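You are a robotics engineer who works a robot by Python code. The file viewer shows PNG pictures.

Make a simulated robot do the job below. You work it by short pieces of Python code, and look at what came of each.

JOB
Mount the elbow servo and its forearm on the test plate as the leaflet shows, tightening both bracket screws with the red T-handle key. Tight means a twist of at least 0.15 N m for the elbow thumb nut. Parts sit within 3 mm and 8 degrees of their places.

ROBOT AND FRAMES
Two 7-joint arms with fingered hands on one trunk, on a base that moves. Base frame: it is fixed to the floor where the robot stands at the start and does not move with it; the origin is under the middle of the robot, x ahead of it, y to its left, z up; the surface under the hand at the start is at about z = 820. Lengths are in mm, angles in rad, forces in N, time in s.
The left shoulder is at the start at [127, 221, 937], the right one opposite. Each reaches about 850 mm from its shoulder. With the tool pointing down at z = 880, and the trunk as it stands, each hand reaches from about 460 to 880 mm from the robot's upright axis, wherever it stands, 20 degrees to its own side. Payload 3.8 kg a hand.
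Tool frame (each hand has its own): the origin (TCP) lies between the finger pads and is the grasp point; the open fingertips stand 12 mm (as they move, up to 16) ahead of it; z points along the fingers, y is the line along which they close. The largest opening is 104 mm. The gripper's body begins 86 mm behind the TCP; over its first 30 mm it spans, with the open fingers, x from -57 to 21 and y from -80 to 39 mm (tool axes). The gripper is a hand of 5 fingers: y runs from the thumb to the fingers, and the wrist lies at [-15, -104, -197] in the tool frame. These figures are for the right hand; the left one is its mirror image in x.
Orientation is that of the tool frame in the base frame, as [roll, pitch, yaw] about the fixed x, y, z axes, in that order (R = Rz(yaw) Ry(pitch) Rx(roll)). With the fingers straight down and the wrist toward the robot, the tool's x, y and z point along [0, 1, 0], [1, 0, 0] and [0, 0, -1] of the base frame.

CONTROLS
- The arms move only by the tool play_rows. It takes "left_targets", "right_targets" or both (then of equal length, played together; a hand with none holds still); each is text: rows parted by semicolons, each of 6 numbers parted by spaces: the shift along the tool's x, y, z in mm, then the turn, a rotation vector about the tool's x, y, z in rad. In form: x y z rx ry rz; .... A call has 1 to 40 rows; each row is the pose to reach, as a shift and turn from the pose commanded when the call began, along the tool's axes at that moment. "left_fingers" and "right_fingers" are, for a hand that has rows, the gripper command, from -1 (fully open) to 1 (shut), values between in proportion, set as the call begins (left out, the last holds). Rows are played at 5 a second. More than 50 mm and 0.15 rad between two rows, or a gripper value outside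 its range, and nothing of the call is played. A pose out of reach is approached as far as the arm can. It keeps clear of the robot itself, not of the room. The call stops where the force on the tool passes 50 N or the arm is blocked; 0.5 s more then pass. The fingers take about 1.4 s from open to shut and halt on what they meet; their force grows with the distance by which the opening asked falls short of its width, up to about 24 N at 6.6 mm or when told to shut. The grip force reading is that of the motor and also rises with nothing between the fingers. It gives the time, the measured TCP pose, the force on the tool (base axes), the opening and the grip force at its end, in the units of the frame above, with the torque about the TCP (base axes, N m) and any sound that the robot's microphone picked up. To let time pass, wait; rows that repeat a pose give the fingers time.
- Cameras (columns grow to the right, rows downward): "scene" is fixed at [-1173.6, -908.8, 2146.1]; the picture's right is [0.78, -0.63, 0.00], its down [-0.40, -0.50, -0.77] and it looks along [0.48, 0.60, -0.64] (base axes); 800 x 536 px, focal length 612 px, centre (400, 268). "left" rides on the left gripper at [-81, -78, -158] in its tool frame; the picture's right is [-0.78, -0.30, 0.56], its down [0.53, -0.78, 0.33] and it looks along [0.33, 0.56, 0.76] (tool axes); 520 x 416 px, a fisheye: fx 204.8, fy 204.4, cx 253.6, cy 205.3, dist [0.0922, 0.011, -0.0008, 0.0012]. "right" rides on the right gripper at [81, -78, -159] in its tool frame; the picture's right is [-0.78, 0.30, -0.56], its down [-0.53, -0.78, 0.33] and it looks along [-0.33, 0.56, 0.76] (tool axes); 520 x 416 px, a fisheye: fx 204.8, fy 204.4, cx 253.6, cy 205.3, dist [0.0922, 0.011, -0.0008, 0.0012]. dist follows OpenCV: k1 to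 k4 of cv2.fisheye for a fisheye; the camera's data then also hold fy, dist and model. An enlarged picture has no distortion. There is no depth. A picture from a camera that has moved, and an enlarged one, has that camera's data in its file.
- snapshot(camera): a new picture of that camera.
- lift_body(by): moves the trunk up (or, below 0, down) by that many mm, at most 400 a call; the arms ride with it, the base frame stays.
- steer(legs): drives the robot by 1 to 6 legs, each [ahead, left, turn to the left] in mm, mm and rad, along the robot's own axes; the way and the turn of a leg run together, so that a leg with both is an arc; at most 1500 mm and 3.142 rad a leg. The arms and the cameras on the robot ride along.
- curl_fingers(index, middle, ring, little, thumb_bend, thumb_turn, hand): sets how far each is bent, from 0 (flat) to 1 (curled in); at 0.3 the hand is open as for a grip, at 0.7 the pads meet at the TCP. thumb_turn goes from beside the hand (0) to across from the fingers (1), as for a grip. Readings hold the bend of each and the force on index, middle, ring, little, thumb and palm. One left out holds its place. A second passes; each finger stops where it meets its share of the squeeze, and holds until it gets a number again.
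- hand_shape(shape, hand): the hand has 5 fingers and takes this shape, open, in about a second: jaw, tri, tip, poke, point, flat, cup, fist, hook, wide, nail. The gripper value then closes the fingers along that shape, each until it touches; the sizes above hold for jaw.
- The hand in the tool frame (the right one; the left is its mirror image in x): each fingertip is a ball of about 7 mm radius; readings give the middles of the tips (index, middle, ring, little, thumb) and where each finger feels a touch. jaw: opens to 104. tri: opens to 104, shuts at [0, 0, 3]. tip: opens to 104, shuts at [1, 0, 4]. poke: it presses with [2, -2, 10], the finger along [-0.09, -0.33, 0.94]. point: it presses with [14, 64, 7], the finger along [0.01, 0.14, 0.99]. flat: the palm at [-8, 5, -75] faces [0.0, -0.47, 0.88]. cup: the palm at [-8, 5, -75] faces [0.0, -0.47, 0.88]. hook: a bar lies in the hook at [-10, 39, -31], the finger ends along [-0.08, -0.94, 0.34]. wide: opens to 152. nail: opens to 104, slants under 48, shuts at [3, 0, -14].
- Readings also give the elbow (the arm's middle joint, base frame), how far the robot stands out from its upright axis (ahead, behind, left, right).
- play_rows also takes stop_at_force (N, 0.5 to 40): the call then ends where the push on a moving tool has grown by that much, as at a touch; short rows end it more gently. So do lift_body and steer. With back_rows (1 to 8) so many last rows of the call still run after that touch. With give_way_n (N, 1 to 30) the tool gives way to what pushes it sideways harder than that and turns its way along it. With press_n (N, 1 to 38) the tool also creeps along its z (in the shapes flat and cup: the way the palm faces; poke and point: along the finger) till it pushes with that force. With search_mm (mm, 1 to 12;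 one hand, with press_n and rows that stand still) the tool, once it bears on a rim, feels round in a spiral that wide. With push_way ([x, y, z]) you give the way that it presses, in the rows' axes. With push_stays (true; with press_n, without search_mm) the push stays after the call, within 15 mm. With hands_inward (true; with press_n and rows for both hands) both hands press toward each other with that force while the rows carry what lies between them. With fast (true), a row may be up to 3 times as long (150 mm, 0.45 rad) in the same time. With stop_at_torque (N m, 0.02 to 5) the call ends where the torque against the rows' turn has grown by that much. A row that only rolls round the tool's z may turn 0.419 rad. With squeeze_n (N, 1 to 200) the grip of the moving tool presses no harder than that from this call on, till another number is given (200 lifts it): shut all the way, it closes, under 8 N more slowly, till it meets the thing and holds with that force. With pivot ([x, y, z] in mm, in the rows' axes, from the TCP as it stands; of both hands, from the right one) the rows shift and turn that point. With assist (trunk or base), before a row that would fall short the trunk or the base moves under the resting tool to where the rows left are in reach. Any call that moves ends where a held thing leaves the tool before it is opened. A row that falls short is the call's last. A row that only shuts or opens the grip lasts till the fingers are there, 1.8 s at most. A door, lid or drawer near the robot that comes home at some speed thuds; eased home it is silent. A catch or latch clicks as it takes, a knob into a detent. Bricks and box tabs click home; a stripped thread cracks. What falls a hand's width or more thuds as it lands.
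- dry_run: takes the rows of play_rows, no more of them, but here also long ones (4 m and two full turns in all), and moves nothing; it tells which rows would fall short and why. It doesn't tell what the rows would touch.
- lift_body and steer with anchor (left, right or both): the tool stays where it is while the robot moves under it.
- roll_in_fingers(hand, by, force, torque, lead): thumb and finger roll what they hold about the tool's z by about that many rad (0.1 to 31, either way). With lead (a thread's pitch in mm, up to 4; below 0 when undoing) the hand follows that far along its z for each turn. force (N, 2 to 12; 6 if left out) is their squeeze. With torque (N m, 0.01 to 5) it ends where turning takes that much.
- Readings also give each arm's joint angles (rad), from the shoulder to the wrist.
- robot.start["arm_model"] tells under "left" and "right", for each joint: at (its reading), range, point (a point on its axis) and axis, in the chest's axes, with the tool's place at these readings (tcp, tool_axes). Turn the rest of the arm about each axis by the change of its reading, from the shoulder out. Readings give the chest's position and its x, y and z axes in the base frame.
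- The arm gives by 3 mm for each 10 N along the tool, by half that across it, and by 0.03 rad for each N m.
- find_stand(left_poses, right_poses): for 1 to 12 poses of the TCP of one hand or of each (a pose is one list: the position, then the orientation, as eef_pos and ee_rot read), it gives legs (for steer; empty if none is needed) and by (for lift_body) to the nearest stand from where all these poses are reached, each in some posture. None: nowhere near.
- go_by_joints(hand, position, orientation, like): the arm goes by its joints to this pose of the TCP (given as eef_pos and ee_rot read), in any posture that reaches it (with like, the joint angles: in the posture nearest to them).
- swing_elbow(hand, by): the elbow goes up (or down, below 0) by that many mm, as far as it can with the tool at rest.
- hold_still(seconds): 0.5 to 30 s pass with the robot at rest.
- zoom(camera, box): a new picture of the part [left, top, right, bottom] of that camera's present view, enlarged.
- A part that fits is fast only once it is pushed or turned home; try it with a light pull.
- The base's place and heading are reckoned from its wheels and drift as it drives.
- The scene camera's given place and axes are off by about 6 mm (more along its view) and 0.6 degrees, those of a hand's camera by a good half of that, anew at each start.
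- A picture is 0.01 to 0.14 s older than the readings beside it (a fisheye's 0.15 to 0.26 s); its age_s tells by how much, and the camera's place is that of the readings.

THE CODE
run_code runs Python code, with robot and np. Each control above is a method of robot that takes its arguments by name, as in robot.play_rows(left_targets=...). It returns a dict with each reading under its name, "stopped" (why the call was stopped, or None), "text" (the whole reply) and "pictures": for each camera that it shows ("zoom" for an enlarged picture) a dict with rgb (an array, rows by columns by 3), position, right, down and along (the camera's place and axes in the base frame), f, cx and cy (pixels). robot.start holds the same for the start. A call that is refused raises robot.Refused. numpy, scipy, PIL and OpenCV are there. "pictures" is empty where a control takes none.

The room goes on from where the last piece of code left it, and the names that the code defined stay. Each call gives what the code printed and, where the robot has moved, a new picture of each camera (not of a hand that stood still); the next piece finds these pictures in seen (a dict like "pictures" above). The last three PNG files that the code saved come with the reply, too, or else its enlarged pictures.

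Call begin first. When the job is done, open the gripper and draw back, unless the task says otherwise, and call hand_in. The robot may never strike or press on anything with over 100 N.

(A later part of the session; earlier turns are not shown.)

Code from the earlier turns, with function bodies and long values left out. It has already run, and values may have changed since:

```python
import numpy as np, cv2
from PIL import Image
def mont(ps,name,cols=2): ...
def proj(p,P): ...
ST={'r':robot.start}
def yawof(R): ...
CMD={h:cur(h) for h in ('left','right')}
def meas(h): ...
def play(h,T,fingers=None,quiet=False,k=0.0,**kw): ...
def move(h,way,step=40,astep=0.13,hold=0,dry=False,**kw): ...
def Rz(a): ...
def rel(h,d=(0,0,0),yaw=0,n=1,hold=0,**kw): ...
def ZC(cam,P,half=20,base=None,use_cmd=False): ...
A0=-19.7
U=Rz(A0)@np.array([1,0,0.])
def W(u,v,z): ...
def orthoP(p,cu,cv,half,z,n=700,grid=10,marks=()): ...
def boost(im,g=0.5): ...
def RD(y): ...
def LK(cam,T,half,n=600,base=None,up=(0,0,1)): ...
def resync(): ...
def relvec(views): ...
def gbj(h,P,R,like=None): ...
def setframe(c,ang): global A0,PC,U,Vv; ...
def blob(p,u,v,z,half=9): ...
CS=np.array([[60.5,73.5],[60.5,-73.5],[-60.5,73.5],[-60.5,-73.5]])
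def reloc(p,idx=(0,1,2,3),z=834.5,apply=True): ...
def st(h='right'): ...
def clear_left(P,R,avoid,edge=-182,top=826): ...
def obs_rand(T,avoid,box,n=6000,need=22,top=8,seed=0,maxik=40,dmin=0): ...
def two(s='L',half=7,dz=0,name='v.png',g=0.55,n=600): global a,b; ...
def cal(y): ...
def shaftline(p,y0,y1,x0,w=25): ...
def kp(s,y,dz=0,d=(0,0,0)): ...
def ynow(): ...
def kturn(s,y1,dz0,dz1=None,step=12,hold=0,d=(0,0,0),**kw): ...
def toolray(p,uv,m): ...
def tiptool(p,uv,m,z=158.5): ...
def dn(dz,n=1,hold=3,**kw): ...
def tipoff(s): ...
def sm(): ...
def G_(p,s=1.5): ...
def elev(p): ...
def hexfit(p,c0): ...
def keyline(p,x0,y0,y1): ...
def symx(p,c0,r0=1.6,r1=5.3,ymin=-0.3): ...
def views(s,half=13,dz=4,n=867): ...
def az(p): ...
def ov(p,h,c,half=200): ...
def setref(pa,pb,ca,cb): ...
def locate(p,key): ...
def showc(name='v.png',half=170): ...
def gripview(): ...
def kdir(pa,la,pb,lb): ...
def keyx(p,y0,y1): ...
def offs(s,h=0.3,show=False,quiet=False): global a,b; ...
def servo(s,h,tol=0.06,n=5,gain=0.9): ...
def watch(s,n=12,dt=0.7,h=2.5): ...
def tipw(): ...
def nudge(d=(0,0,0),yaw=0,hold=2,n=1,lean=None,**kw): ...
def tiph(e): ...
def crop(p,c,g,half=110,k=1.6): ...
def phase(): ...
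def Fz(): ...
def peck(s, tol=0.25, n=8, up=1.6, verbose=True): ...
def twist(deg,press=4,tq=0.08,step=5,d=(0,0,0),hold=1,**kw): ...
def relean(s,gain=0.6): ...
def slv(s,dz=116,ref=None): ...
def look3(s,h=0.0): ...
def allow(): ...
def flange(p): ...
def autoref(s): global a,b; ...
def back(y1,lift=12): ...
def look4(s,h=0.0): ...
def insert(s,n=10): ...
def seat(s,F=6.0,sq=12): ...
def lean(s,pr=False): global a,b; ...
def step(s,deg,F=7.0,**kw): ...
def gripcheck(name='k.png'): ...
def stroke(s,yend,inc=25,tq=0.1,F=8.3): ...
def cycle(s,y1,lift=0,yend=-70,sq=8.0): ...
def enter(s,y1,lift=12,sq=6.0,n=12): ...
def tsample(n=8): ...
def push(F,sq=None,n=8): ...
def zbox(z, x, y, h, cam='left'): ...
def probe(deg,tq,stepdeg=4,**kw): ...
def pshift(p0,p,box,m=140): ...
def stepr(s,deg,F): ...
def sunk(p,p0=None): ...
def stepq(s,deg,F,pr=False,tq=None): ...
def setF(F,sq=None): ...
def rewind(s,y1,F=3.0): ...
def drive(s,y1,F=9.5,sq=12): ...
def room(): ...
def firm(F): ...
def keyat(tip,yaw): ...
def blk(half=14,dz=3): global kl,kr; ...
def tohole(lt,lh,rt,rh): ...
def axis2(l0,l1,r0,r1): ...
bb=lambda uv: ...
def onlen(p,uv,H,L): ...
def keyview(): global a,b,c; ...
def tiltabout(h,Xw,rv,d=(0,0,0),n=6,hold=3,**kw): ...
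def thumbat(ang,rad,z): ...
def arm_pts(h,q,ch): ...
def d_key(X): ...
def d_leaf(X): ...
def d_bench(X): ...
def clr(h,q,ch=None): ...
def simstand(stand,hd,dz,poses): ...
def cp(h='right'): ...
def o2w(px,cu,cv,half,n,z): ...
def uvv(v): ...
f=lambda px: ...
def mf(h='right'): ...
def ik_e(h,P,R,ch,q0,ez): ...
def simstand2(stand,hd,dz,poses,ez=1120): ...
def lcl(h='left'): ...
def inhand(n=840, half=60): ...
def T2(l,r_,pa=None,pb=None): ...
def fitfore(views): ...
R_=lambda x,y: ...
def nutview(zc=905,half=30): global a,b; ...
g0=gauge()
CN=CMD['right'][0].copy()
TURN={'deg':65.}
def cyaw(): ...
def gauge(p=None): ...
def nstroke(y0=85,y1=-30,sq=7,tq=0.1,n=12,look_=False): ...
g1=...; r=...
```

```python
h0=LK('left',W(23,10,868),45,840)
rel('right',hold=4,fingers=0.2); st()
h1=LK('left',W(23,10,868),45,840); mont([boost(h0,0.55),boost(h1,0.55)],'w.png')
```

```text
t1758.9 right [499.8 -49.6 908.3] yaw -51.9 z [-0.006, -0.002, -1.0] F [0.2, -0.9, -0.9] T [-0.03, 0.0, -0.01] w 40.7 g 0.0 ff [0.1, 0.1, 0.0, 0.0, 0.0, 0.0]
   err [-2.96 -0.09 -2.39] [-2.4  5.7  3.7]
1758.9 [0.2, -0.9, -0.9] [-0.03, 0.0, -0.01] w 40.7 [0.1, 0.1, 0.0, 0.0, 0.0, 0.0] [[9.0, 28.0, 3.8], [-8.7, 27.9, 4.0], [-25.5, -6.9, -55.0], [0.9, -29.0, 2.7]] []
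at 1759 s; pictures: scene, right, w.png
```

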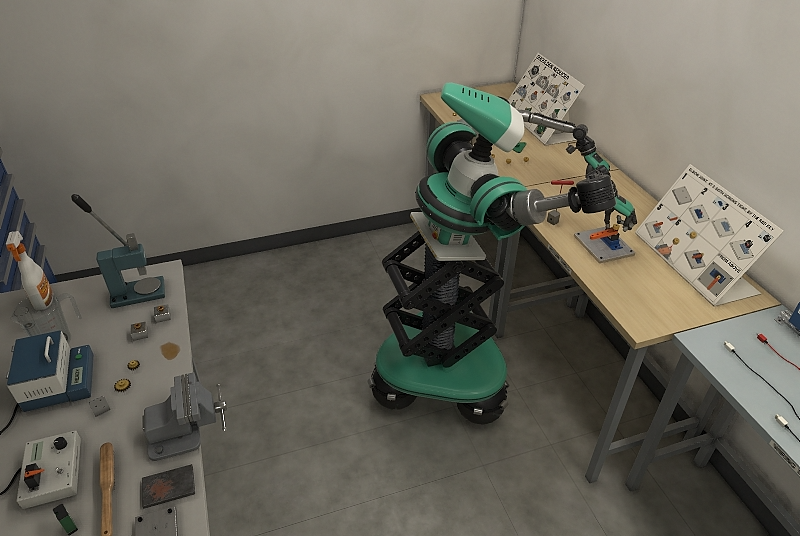

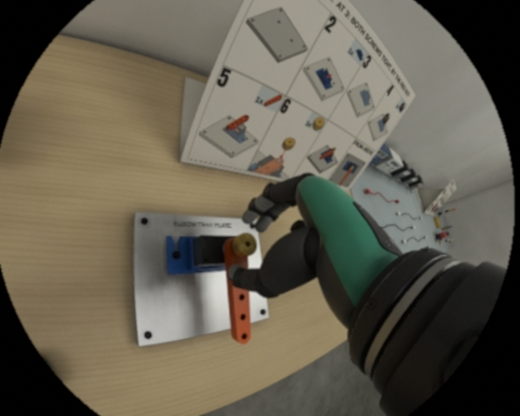

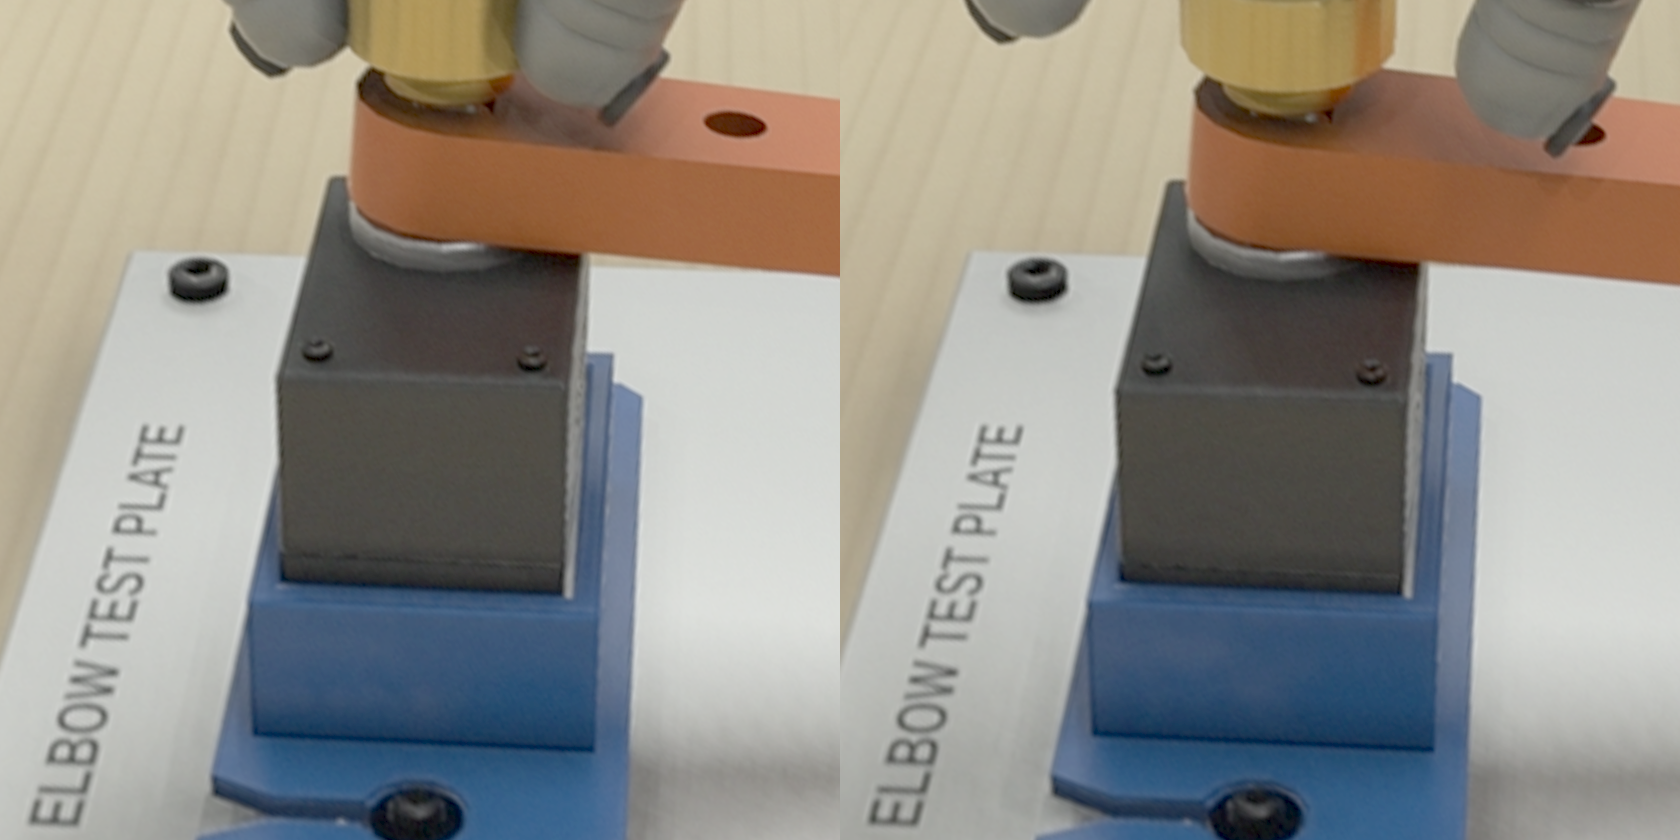

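```python
def nutoff(ztop=-0.3,save=False,h='right'):
    p=cp(h); P,R=meas(h); z=ZC(h,P+R[:,2]*ztop,26,p); n=400; half=20; s_=2*half/n; jj,ii=np.meshgrid(np.arange(n),np.arange(n))
    Q=P+((half-(jj+.5)*s_)[...,None]*R[:,0]+(half-(ii+.5)*s_)[...,None]*R[:,1]+ztop*R[:,2]); uv=proj(z,Q).astype(np.float32)
    im=cv2.remap(z['rgb'],uv[...,0],uv[...,1],cv2.INTER_CUBIC); return im
resync()
move('right',(CMD['right'][0]+[0,0,1.5],RD(15)),astep=0.1,hold=4,k=0); lcl('right')
im=nutoff(); im=boost(im,0.7); cv2.drawMarker(im,(200,200),(255,0,0),cv2.MARKER_CROSS,15,1)
mont([cv2.resize(im,(840,840)),boost(LK('left',W(23,-8,900),30,840),0.7)],'w.png'); st()
```

```text
t1761.4 right [500.2 -49.4 911.1] yaw -7.2 z [0.004, -0.006, -1.0] F [-0.7, -0.7, 0.9] T [0.01, 0.01, 0.01] w 40.7 g 0.1 ff [0.1, 0.0, 0.1, 0.0, 0.0, 0.1]
   err [0.4 0.2 1.3] [-5.5 -3.9 -1.7]
  tcp [ 22.8 -15.3 911.1] yaw 14.9 elbow [-311. -273. 1183.] clear key/leaflet/bench [102, 122, 78] [-0.55  2.1   0.75  2.08  1.39 -0.81  0.81]
1761.4 [-0.7, -0.7, 0.9] [0.01, 0.01, 0.01] w 40.7 [0.1, 0.0, 0.1, 0.0, 0.0, 0.1] [[9.0, 28.0, 3.8], [-8.7, 27.9, 4.0], [-25.5, -6.9, -55.0], [0.9, -29.0, 2.7]] []
at 1761 s; pictures: scene, right, w.png
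```

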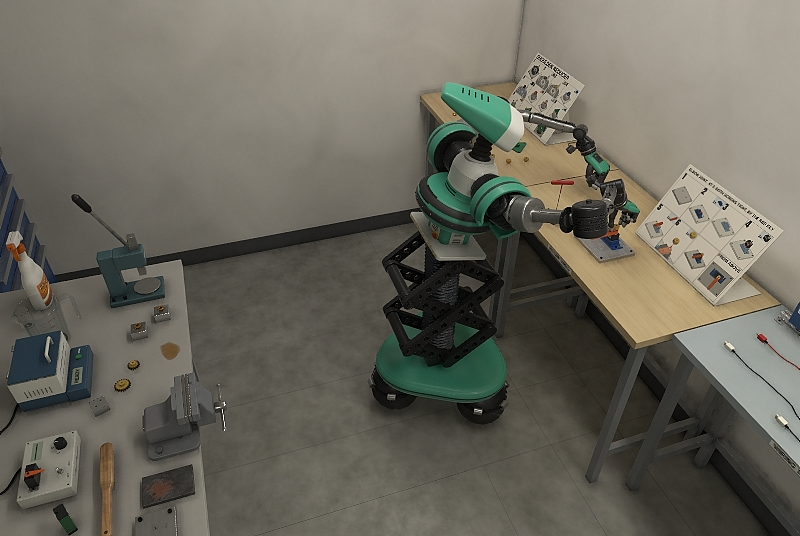

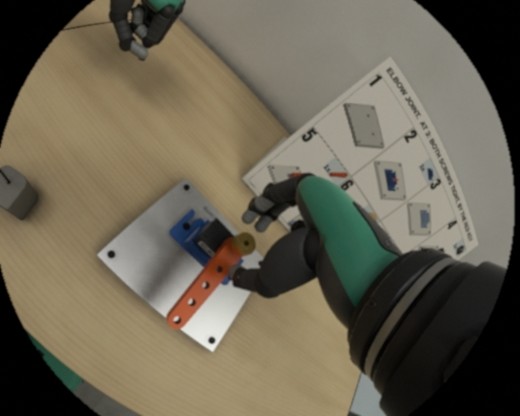

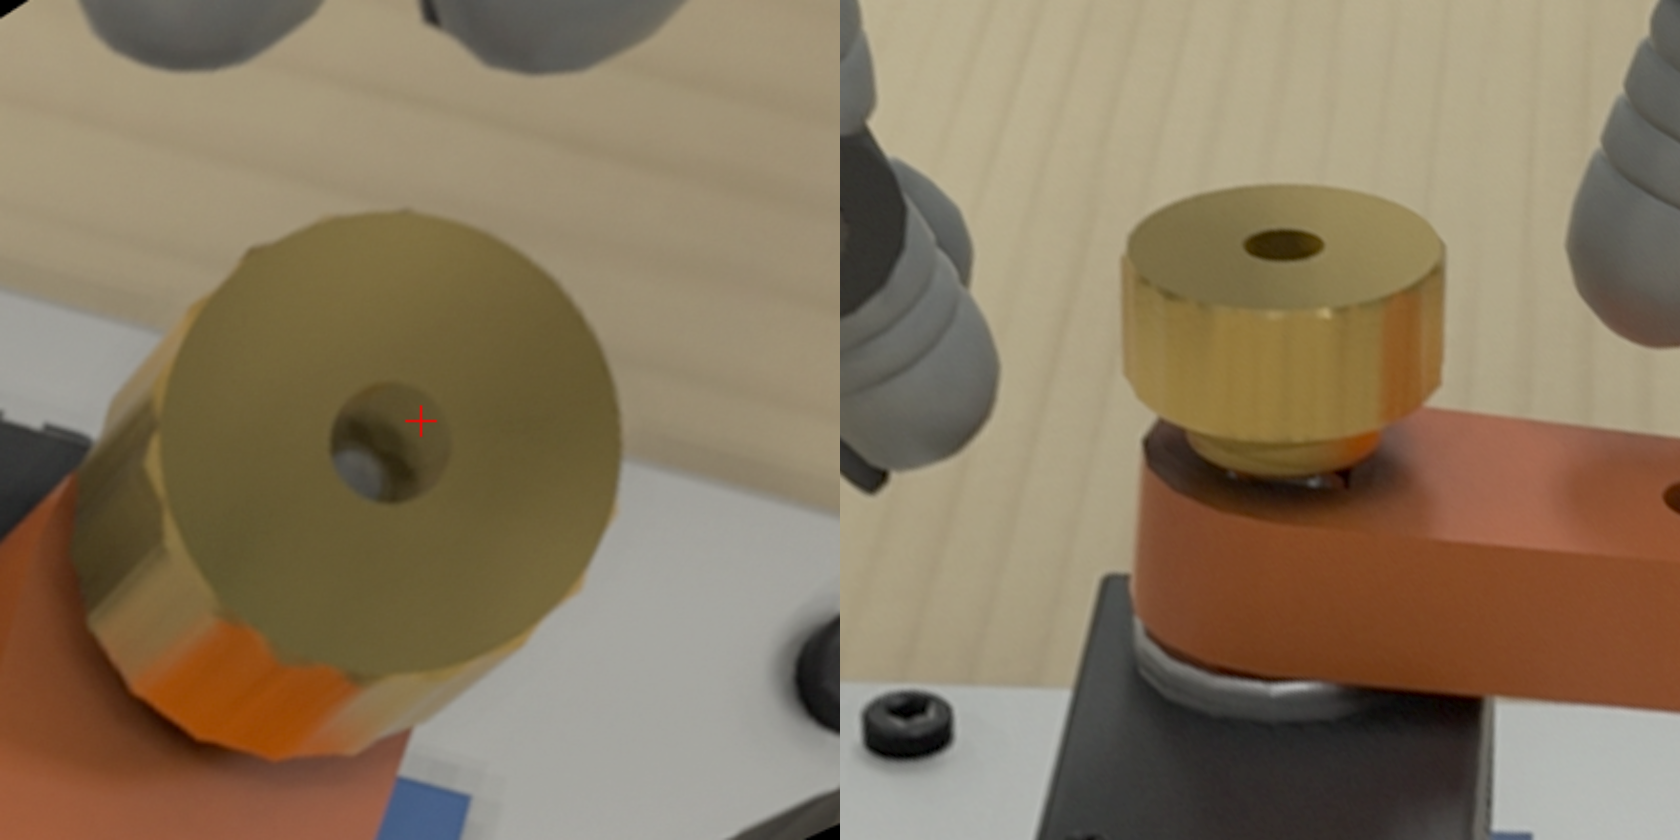

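```python
R=CMD['right'][1]; rel('right',R[:,0]*-0.9+R[:,1]*-1.2,hold=2,quiet=True)
r=rel('right',hold=7,fingers=0.85,squeeze_n=10,quiet=True); print(mf(),r['right_finger forces'],r.get('heard'))
for i in range(7):
    r=rel('right',(0,0,-0.8),hold=2,quiet=True); print(meas('right')[0][2].round(1),mf(),r['right_wrist_torque'],r['right_finger forces'],r.get('heard'))
    if mf()[2]>7.5 or r.get('heard'): break
h2=LK('left',W(23,10,868),45,840); mont([boost(h1,0.55),boost(h2,0.55)],'w.png'); st()
```

```text
[0.29, -0.28, 0.08] [6.2, 1.3, 0.1, 0.0, 6.5, 0.0] None
908.8 [0.7, 0.6, 1.35] [0.03, -0.04, 0.02] [8.8, 2.5, 0.1, 0.0, 9.3, 0.1] None
908.7 [1.57, 0.0, 2.12] [0.05, -0.05, 0.0] [8.8, 2.6, 0.1, 0.0, 9.3, 0.0] None
908.4 [1.14, -0.19, 2.98] [0.0, 0.0, 0.01] [8.7, 2.7, 0.1, 0.0, 9.5, 0.1] None
909.0 [0.52, -0.4, 3.51] [0.02, -0.02, 0.04] [8.7, 2.7, 0.1, 0.0, 9.6, 0.1] None
908.7 [0.44, 0.19, 4.99] [0.0, -0.01, 0.0] [9.1, 2.3, 0.1, 0.0, 9.3, 0.0] None
908.8 [1.16, -0.31, 6.01] [-0.01, -0.01, 0.01] [8.9, 2.4, 0.0, 0.0, 9.9, 0.0] None
908.6 [1.2, -0.29, 6.28] [0.01, -0.05, 0.02] [9.4, 2.6, 0.0, 0.0, 9.5, 0.0] None
1769.9 [1.2, -0.3, 6.6] [0.01, -0.05, 0.02] w 14.2 [9.4, 2.6, 0.0, 0.0, 9.5, 0.0] [[9.4, 15.0, 3.9], [-8.4, 12.0, 3.9], [-24.7, -3.7, -66.1], [0.3, -15.5, 2.6]] ['right_touch: [[8.8, 11.0, 4.4], [-4.8, 8.3, 4.4], -, -, [1.9, -11.3, 3.6]]']
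at 1770 s; pictures: scene, right, w.png
```

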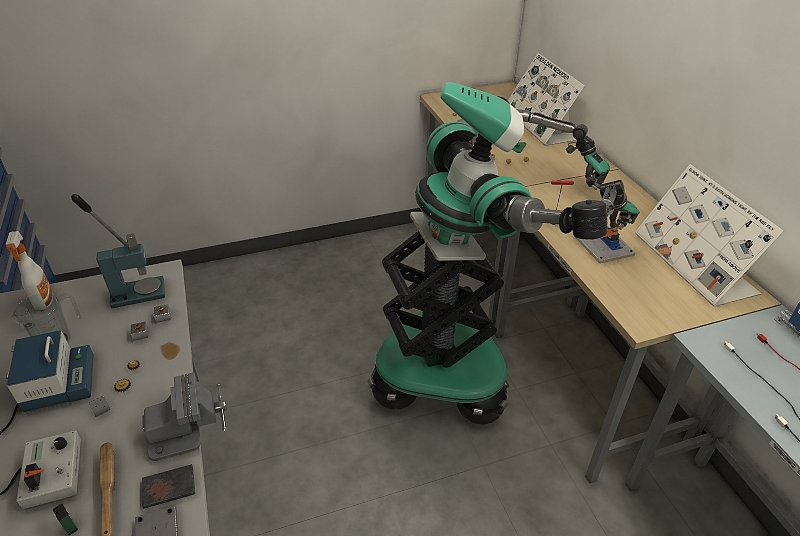

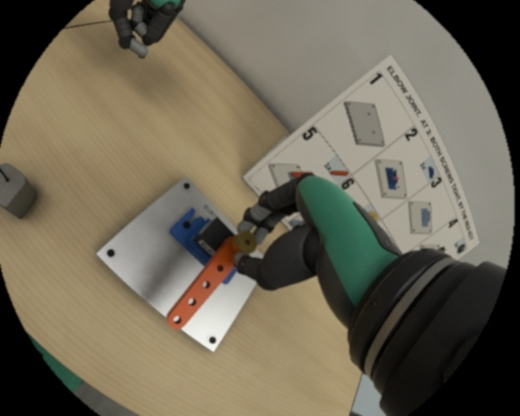

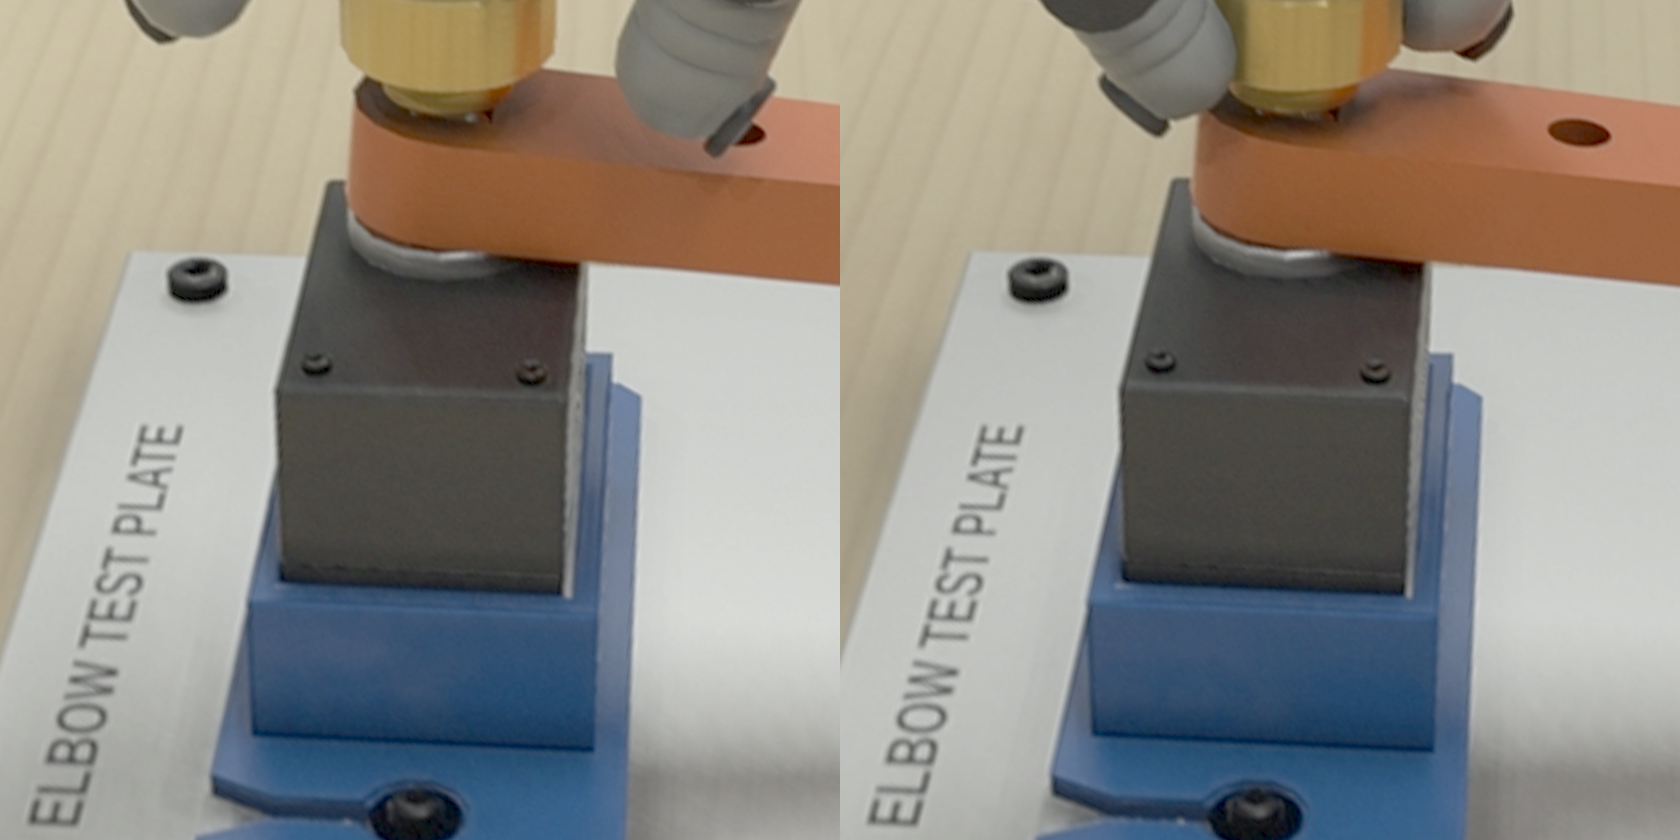

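```python
def seam():
    p=LK('left',W(23,10,868),45,840); g=cv2.GaussianBlur(p['rgb'].astype(float).sum(2),(0,0),1.2)
    t=cv2.GaussianBlur(h1['rgb'].astype(float).sum(2),(0,0),1.2); o=[]
    for (x0,y0,x1,y1) in ((270,335,360,410),(500,345,590,420),(240,690,330,760),(150,240,240,310)):
        m=cv2.matchTemplate(g[y0-70:y1+30,x0-30:x1+30].astype(np.float32),t[y0:y1,x0:x1].astype(np.float32),cv2.TM_CCOEFF_NORMED); iy,ix=np.unravel_index(m.argmax(),m.shape); o.append((ix-30,iy-70))
    print('    servo back',o[0],'front',o[1],'bracket',o[2],'plate',o[3]); return p
seam()
r=rel('right',(0,0,4),n=2,hold=2,quiet=True); print(meas('right')[0][2].round(1),mf(),r.get('heard'))
for i in range(6):
    r=rel('right',(0,0,0.7),hold=2,quiet=True); print(meas('right')[0][2].round(1),mf(),r['right_wrist_torque'],r['right_finger forces'],r.get('heard'))
    h3=seam()
    if mf()[2]<-2.8 or r.get('heard'): break
mont([boost(h1,0.55),boost(h3,0.55)],'w.png'); st()
```

```text
servo back (np.int64(4), np.int64(-2)) front (np.int64(4), np.int64(-1)) bracket (np.int64(0), np.int64(0)) plate (np.int64(1), np.int64(0))
910.1 [0.83, -0.59, 1.96] None
910.6 [0.63, -0.18, 1.48] [0.02, -0.02, 0.0] [7.4, 1.3, 0.0, 0.0, 7.3, 0.1] None
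    servo back (np.int64(8), np.int64(-5)) front (np.int64(7), np.int64(-1)) bracket (np.int64(1), np.int64(-1)) plate (np.int64(1), np.int64(0))
910.5 [0.7, -0.29, 0.39] [-0.03, -0.04, 0.06] [6.9, 1.2, 0.0, 0.0, 6.9, 0.0] None
    servo back (np.int64(9), np.int64(-5)) front (np.int64(8), np.int64(-1)) bracket (np.int64(1), np.int64(0)) plate (np.int64(0), np.int64(0))
910.8 [0.16, 0.04, 0.01] [-0.04, -0.03, 0.01] [6.8, 1.2, 0.0, 0.0, 6.8, 0.0] None
    servo back (np.int64(6), np.int64(-4)) front (np.int64(5), np.int64(-2)) bracket (np.int64(0), np.int64(-1)) plate (np.int64(0), np.int64(0))
912.1 [0.13, 0.63, -1.05] [-0.01, -0.03, 0.0] [6.7, 1.1, 0.0, 0.0, 6.6, 0.0] None
    servo back (np.int64(7), np.int64(-9)) front (np.int64(7), np.int64(-6)) bracket (np.int64(1), np.int64(-2)) plate (np.int64(0), np.int64(-1))
912.2 [0.81, 0.12, -1.42] [0.01, -0.04, 0.01] [6.6, 1.0, 0.1, 0.0, 6.7, 0.1] None
    servo back (np.int64(6), np.int64(-10)) front (np.int64(6), np.int64(-7)) bracket (np.int64(1), np.int64(0)) plate (np.int64(0), np.int64(0))
913.5 [0.16, 0.69, -0.35] [0.0, -0.02, 0.01] [6.0, 0.8, 0.0, 0.1, 6.1, 0.1] None
    servo back (np.int64(6), np.int64(-21)) front (np.int64(20), np.int64(-70)) bracket (np.int64(0), np.int64(0)) plate (np.int64(0), np.int64(1))
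1775.8 [0.4, -0.5, -0.4] [0.0, -0.02, 0.01] w 13.3 [6.0, 0.8, 0.0, 0.1, 6.1, 0.1] [[9.7, 14.1, 5.4], [-7.2, 12.8, 4.2], [-24.7, -3.7, -66.1], [0.4, -16.4, 2.7]] ['right_touch: [[7.1, 9.8, 4.9], [-4.1, 8.0, 4.1], -, -, [0.7, -12.8, 3.2]]']
at 1776 s; pictures: scene, right, w.png
```

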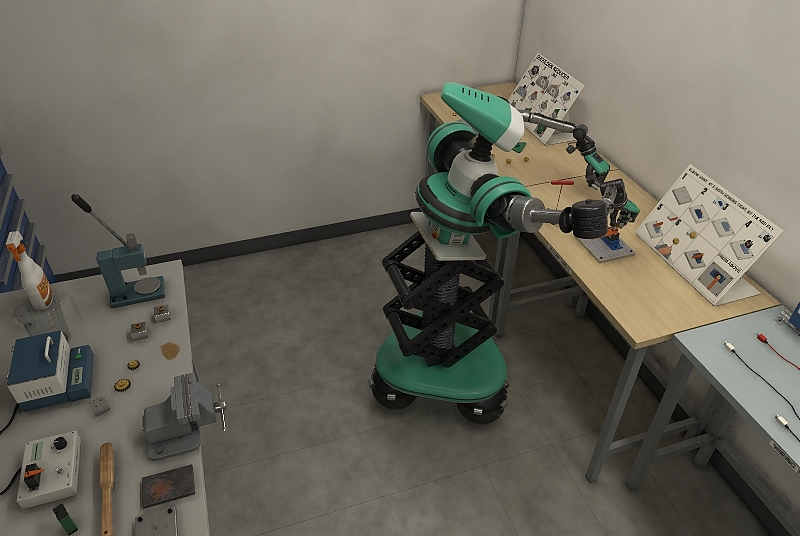

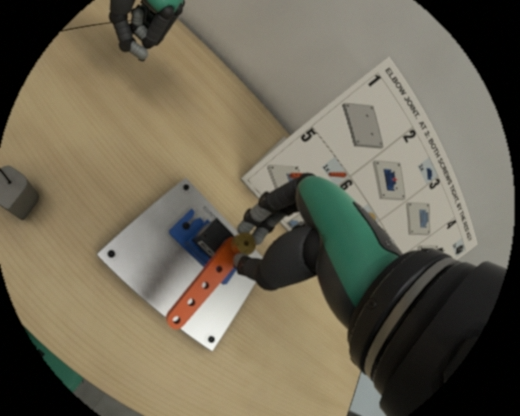

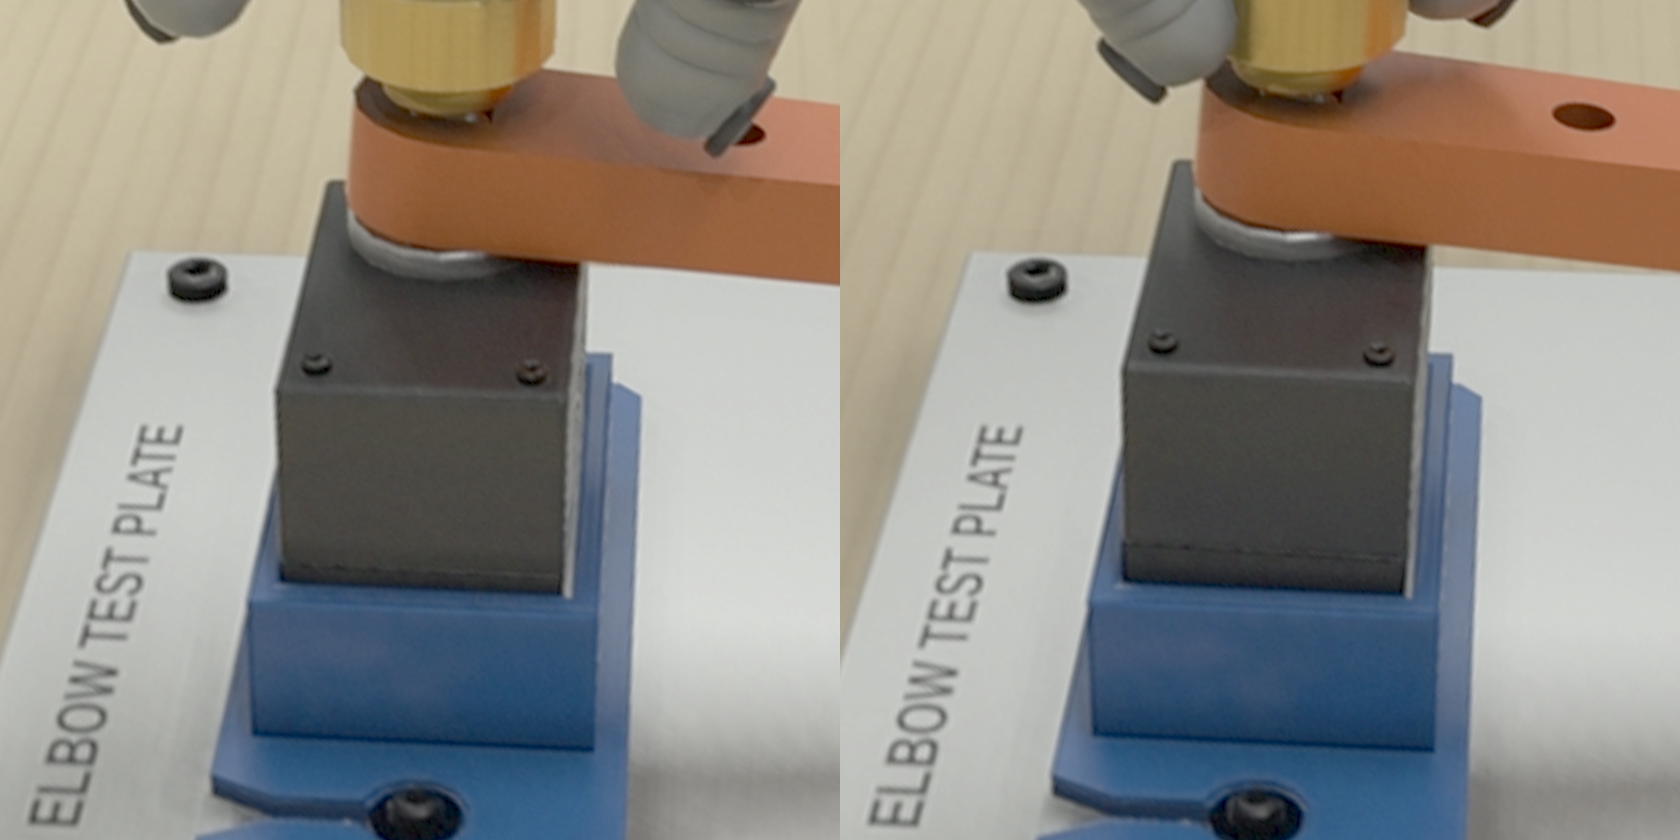

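```python
r=rel('right',U*0.7,hold=3,squeeze_n=14,quiet=True); print(mf(),r['right_finger forces'],r.get('heard'))
r=rel('right',(0,0,-5),n=4,hold=1,quiet=True); print(meas('right')[0][2].round(1),mf(),r.get('heard'))
for i in range(8):
    if mf()[2]>11.5 or r.get('heard'): break
    r=rel('right',(0,0,-1.2),hold=2,quiet=True); print(meas('right')[0][2].round(1),mf(),r['right_wrist_torque'],r['right_finger forces'],r.get('heard'))
h3=seam(); mont([boost(h1,0.55),boost(h3,0.55)],'w.png'); st()
```

```text
[0.1, -0.08, -0.5] [7.5, 0.6, 0.0, 0.1, 8.0, 0.1] None
909.0 [0.0, -0.7, 1.5] None
908.6 [0.46, -1.29, 2.52] [0.01, -0.05, 0.01] [10.6, 2.4, 0.0, 0.1, 12.1, 0.0] None
908.9 [0.59, -1.19, 4.19] [-0.04, -0.01, -0.01] [11.4, 2.8, 0.0, 0.1, 12.8, 0.0] None
908.6 [-0.45, -1.1, 6.34] [0.01, 0.02, 0.0] [11.5, 2.7, 0.0, 0.1, 13.5, 0.0] None
908.4 [-1.13, -1.18, 7.07] [0.0, -0.04, 0.0] [11.7, 2.7, 0.0, 0.0, 14.1, 0.0] None
907.5 [-0.98, -1.88, 8.17] [0.05, -0.01, -0.02] [11.9, 2.4, 0.0, 0.1, 14.7, 0.0] None
907.5 [-1.26, -1.2, 7.75] [0.04, -0.02, 0.04] [11.9, 2.4, 0.1, 0.1, 14.5, 0.1] None
906.5 [-0.96, -1.44, 7.98] [0.03, 0.01, 0.05] [12.2, 3.0, 0.0, 0.0, 14.6, 0.0] None
906.0 [-0.94, -2.44, 9.94] [0.02, 0.11, 0.03] [12.0, 3.2, 0.0, 0.0, 18.5, 0.0] snap
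    servo back (np.int64(5), np.int64(5)) front (np.int64(4), np.int64(5)) bracket (np.int64(2), np.int64(5)) plate (np.int64(4), np.int64(5))
1784.0 [-0.8, -2.4, 10.8] [0.02, 0.11, 0.03] w 13.1 [12.0, 3.2, 0.0, 0.0, 18.5, 0.0] [[8.8, 14.7, 4.3], [-7.7, 12.2, 4.3], [-24.7, -3.7, -66.1], [-1.5, -17.0, 3.6]] ['right_touch: [[6.7, 10.1, 4.2], [-5.1, 8.2, 3.0], -, -, [0.9, -13.1, 5.1]]'] snap
at 1784 s; pictures: scene, right, w.png
```

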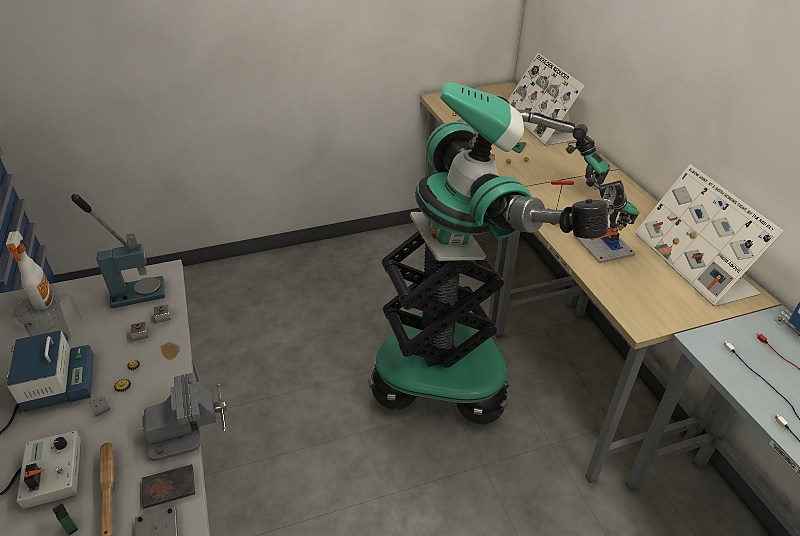

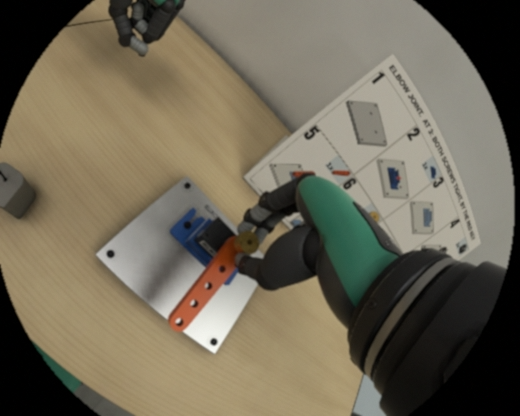

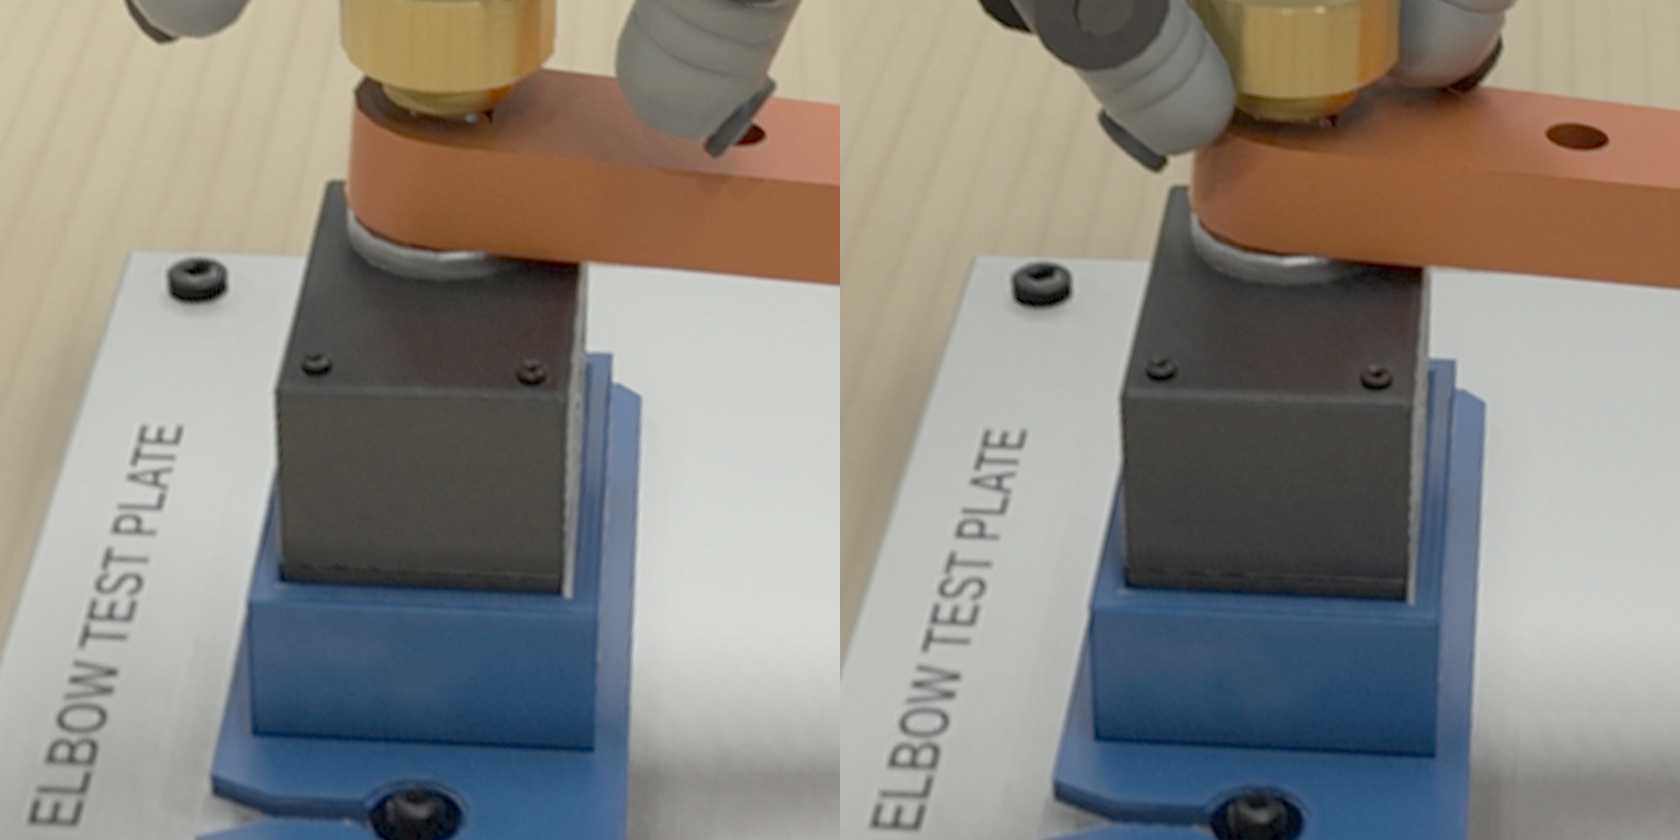

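```python
r=rel('right',(0,0,5),n=3,hold=2,quiet=True,squeeze_n=8); print(meas('right')[0][2].round(1),mf(),r['right_finger forces'],r.get('heard'))
for i in range(9):
    r=rel('right',(0,0,0.7),hold=2,quiet=True); print(meas('right')[0][2].round(1),mf(),r['right_wrist_torque'],r['right_finger forces'],r.get('heard'))
    if mf()[2]<-2.6 or r.get('heard') or meas('right')[0][2]>911: break
h3=seam(); mont([boost(h1,0.55),boost(h3,0.55)],'w.png')
r=rel('right',(0,0,-1.5),hold=1,quiet=True); r=rel('right',hold=4,fingers=0.2,quiet=True); st(); resync()
```

```text
906.2 [0.18, -2.72, 3.54] [8.2, 1.2, 0.0, 0.0, 9.6, 0.0] None
905.1 [1.32, -2.59, 1.97] [0.02, -0.03, 0.02] [8.9, 1.0, 0.0, 0.1, 8.5, 0.0] None
905.4 [1.44, -1.9, 0.56] [-0.03, -0.02, -0.01] [7.9, 0.8, 0.0, 0.0, 7.3, 0.1] None
905.4 [1.35, -2.66, -0.22] [-0.02, -0.01, -0.02] [7.6, 0.7, 0.0, 0.1, 7.4, 0.0] None
905.4 [1.12, -3.03, -0.24] [0.0, 0.02, 0.02] [7.6, 0.8, 0.1, 0.0, 7.5, 0.1] None
906.2 [0.82, -2.8, 0.14] [0.03, 0.01, -0.01] [7.7, 1.0, 0.1, 0.0, 7.1, 0.0] None
906.8 [1.37, -1.34, 0.13] [-0.01, 0.0, 0.01] [7.4, 1.0, 0.1, 0.1, 6.7, 0.0] None
907.1 [1.48, -1.03, -0.28] [-0.01, -0.04, 0.01] [6.6, 0.7, 0.0, 0.1, 5.9, 0.0] None
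907.3 [1.56, -1.14, 0.36] [0.0, -0.05, -0.02] [5.7, 0.6, 0.0, 0.0, 4.6, 0.1] None
909.8 [1.62, -0.15, -0.1] [-0.03, 0.0, -0.03] [4.0, 0.5, 0.0, 0.0, 3.3, 0.0] None
    servo back (np.int64(-8), np.int64(4)) front (np.int64(-8), np.int64(3)) bracket (np.int64(-11), np.int64(5)) plate (np.int64(-14), np.int64(4))
1796.3 [0.8, 0.0, -0.1] [0.0, 0.02, 0.01] w 42.0 [0.1, 0.1, 0.0, 0.1, 0.0, 0.0] [[9.1, 27.5, 4.6], [-9.3, 28.6, 4.1], [-24.3, -7.1, -55.3], [0.1, -28.9, 3.5]] []
at 1796 s; pictures: scene, right, w.png
```

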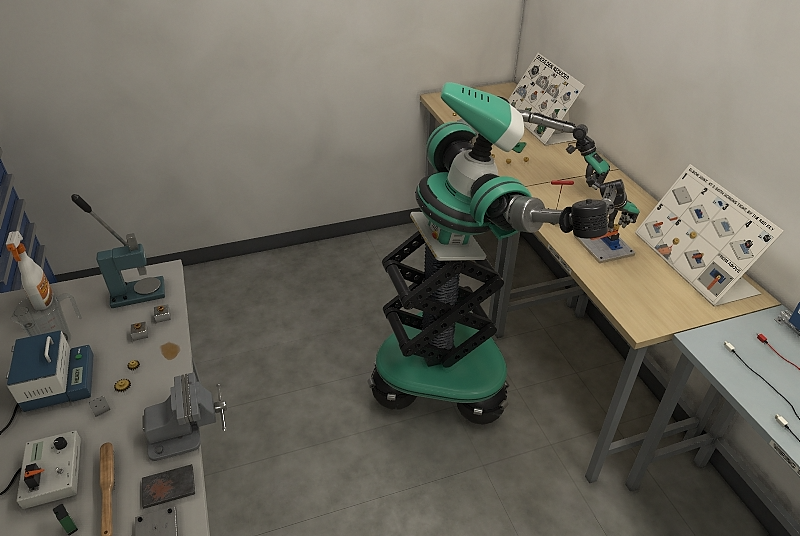

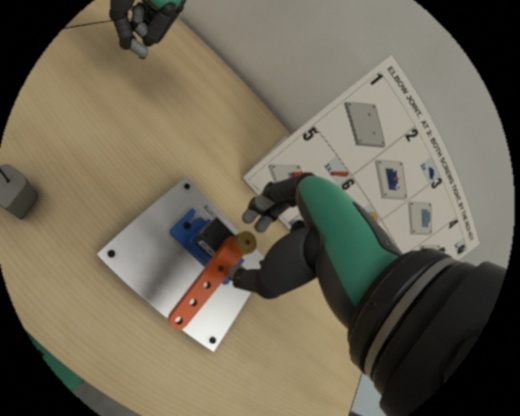

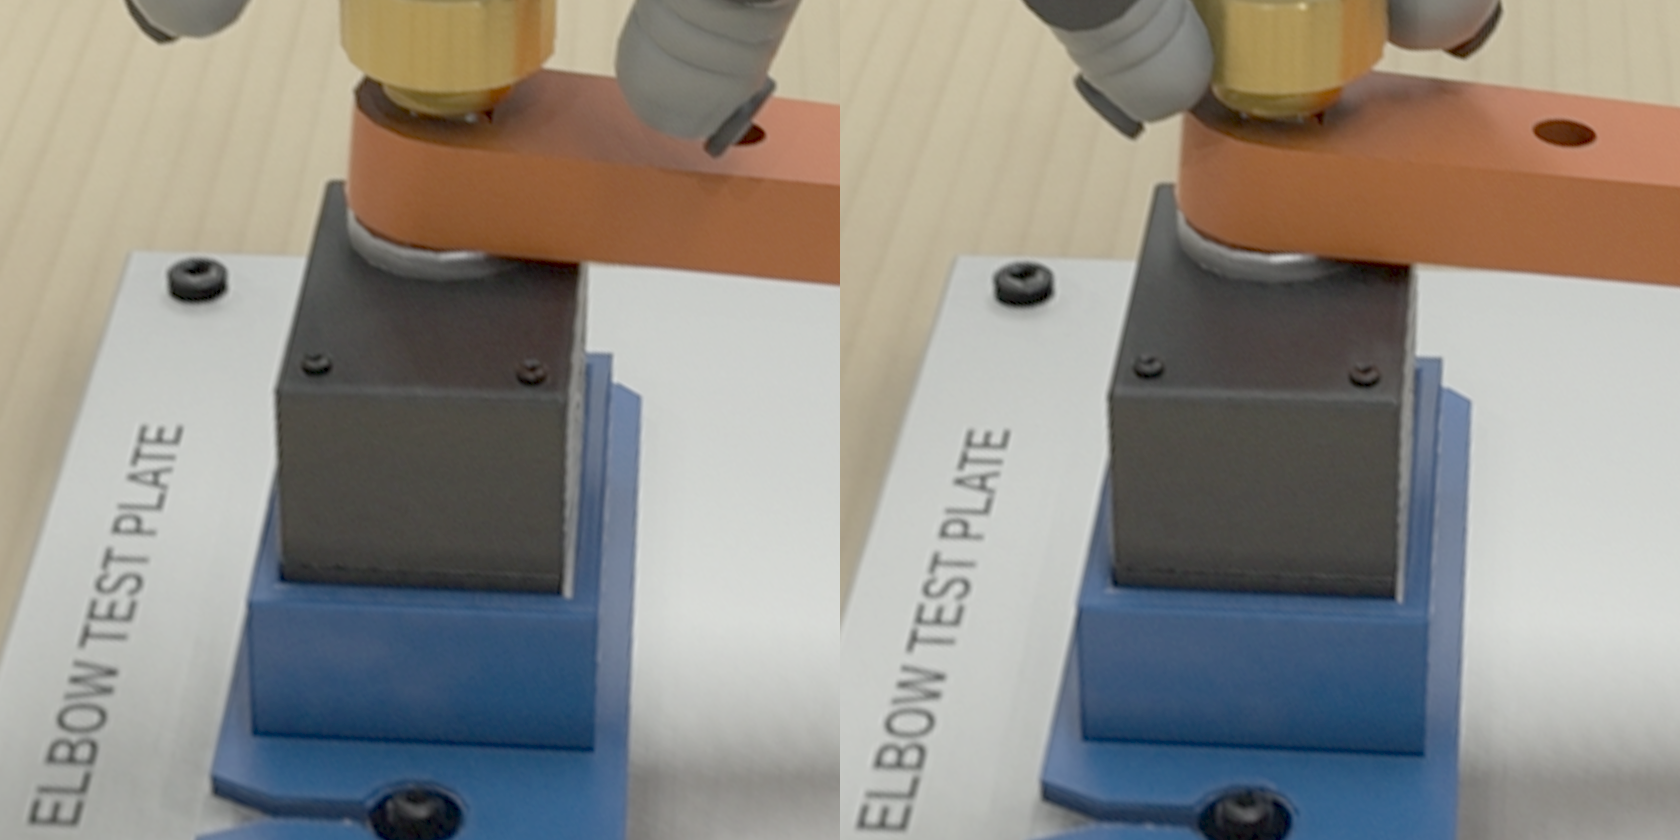

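```python
h4=seam()
def shift(pa,pb,box,R_=30):
    x0,y0,x1,y1=box; f=lambda p:(lambda g:(cv2.GaussianBlur(g,(0,0),1.5)-cv2.GaussianBlur(g,(0,0),12)))(p['rgb'].astype(np.float32).sum(2))
    A,B=f(pa),f(pb); m=cv2.matchTemplate(B[y0-R_:y1+R_,x0-R_:x1+R_],A[y0:y1,x0:x1],cv2.TM_CCOEFF_NORMED); iy,ix=np.unravel_index(m.argmax(),m.shape); return ix-R_,iy-R_,round(float(m.max()),2)
for p in (h2,h3,h4): print(shift(h1,p,(31,100,200,230)),shift(h1,p,(31,200,100,400)),shift(h1,p,(150,240,240,310)),shift(h1,p,(240,690,330,760)),shift(h1,p,(270,335,360,410)))
p=cp(); z=ZC('right',W(0,0,835),100,p); Image.fromarray(orthoP(z,0,0,120,837.5,800,20,marks=CS)).save('w.png'); print(CS)
```

```text
servo back (np.int64(-9), np.int64(7)) front (np.int64(2), np.int64(-63)) bracket (np.int64(-11), np.int64(6)) plate (np.int64(-13), np.int64(4))
(np.int64(1), np.int64(0), 0.95) (np.int64(0), np.int64(1), 0.98) (np.int64(1), np.int64(0), 1.0) (np.int64(0), np.int64(0), 0.98) (np.int64(4), np.int64(-2), 0.99)
(np.int64(-15), np.int64(5), 0.95) (np.int64(-14), np.int64(5), 0.98) (np.int64(-14), np.int64(4), 0.99) (np.int64(-10), np.int64(5), 0.98) (np.int64(-8), np.int64(4), 0.99)
(np.int64(-22), np.int64(26), 0.27) (np.int64(-12), np.int64(3), 0.98) (np.int64(-13), np.int64(4), 1.0) (np.int64(-11), np.int64(6), 0.98) (np.int64(-9), np.int64(7), 0.98)
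[[ 60.5  73.5]
 [ 60.5 -73.5]
 [-60.5  73.5]
 [-60.5 -73.5]]
at 1796 s; pictures: w.png
```

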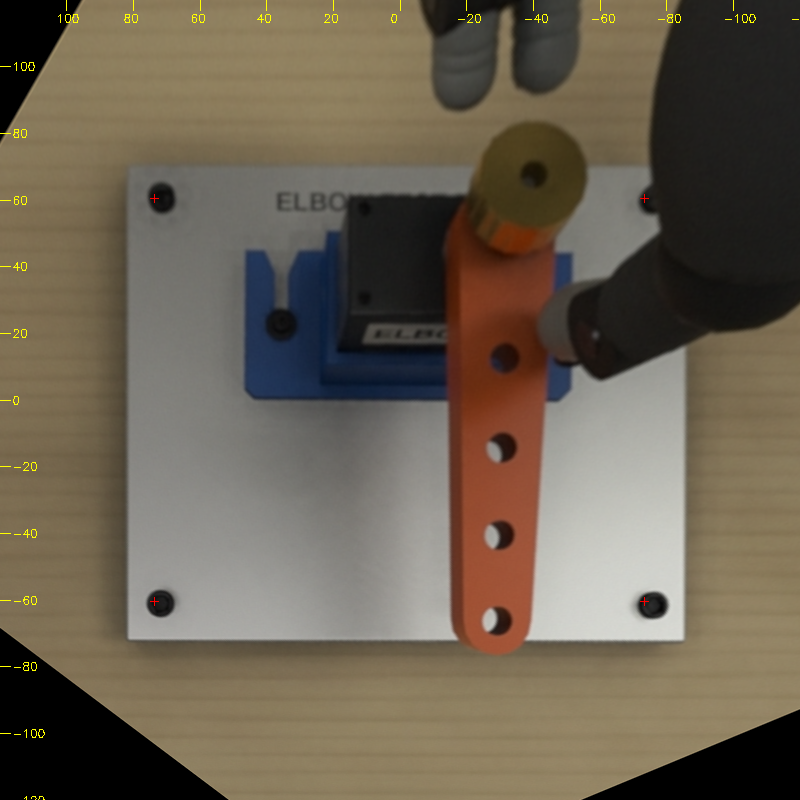

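```python
def nutxy(show=True):
    im=nutoff(); f=im.astype(np.float32); L=cv2.cvtColor(im,cv2.COLOR_RGB2LAB).astype(np.float32)
    g=cv2.GaussianBlur(L[...,2]*2+L[...,0]*0.5,(0,0),1.2); gx=cv2.Sobel(g,cv2.CV_32F,1,0); gy=cv2.Sobel(g,cv2.CV_32F,0,1)
    th=np.radians(np.arange(-150,40,4)); best=[]
    for r_ in np.arange(107,114,1.):
        for cx in range(150,250):
            X=cx+r_*np.cos(th); Y=np.arange(150,250)[:,None]+r_*np.sin(th)[None]
            Xi=np.round(X).astype(int)[None].repeat(100,0); Yi=np.round(Y).astype(int)
            sc=np.minimum(np.abs(gx[Yi,Xi]*np.cos(th)+gy[Yi,Xi]*np.sin(th)),40).mean(1); k=sc.argmax(); best.append((sc[k],cx,150+k,r_))
    sc,cx,cy,r_=max(best); o=np.array([(200-cx-.5)/10,(200-cy-.5)/10]); im=boost(im,0.7).copy(); cv2.circle(im,(cx,cy),int(r_),(255,0,0),1)
    print('   nut in tool',o,'r',r_/10,'score %.0f'%sc); return o,im
move('right',(np.r_[CMD['right'][0][:2],910.6],RD(10)),hold=4,k=0,quiet=True); print(meas('right')[0])
o,im=nutxy(); mont([cv2.resize(im,(700,700)),boost(LK('left',W(23,-8,900),35,700),0.7)],'w.png')
```

```text
[501.  -50.8 910.3]
   nut in tool [3.35 1.45] r 11.1 score 23
at 1797 s; pictures: scene, right, w.png
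```

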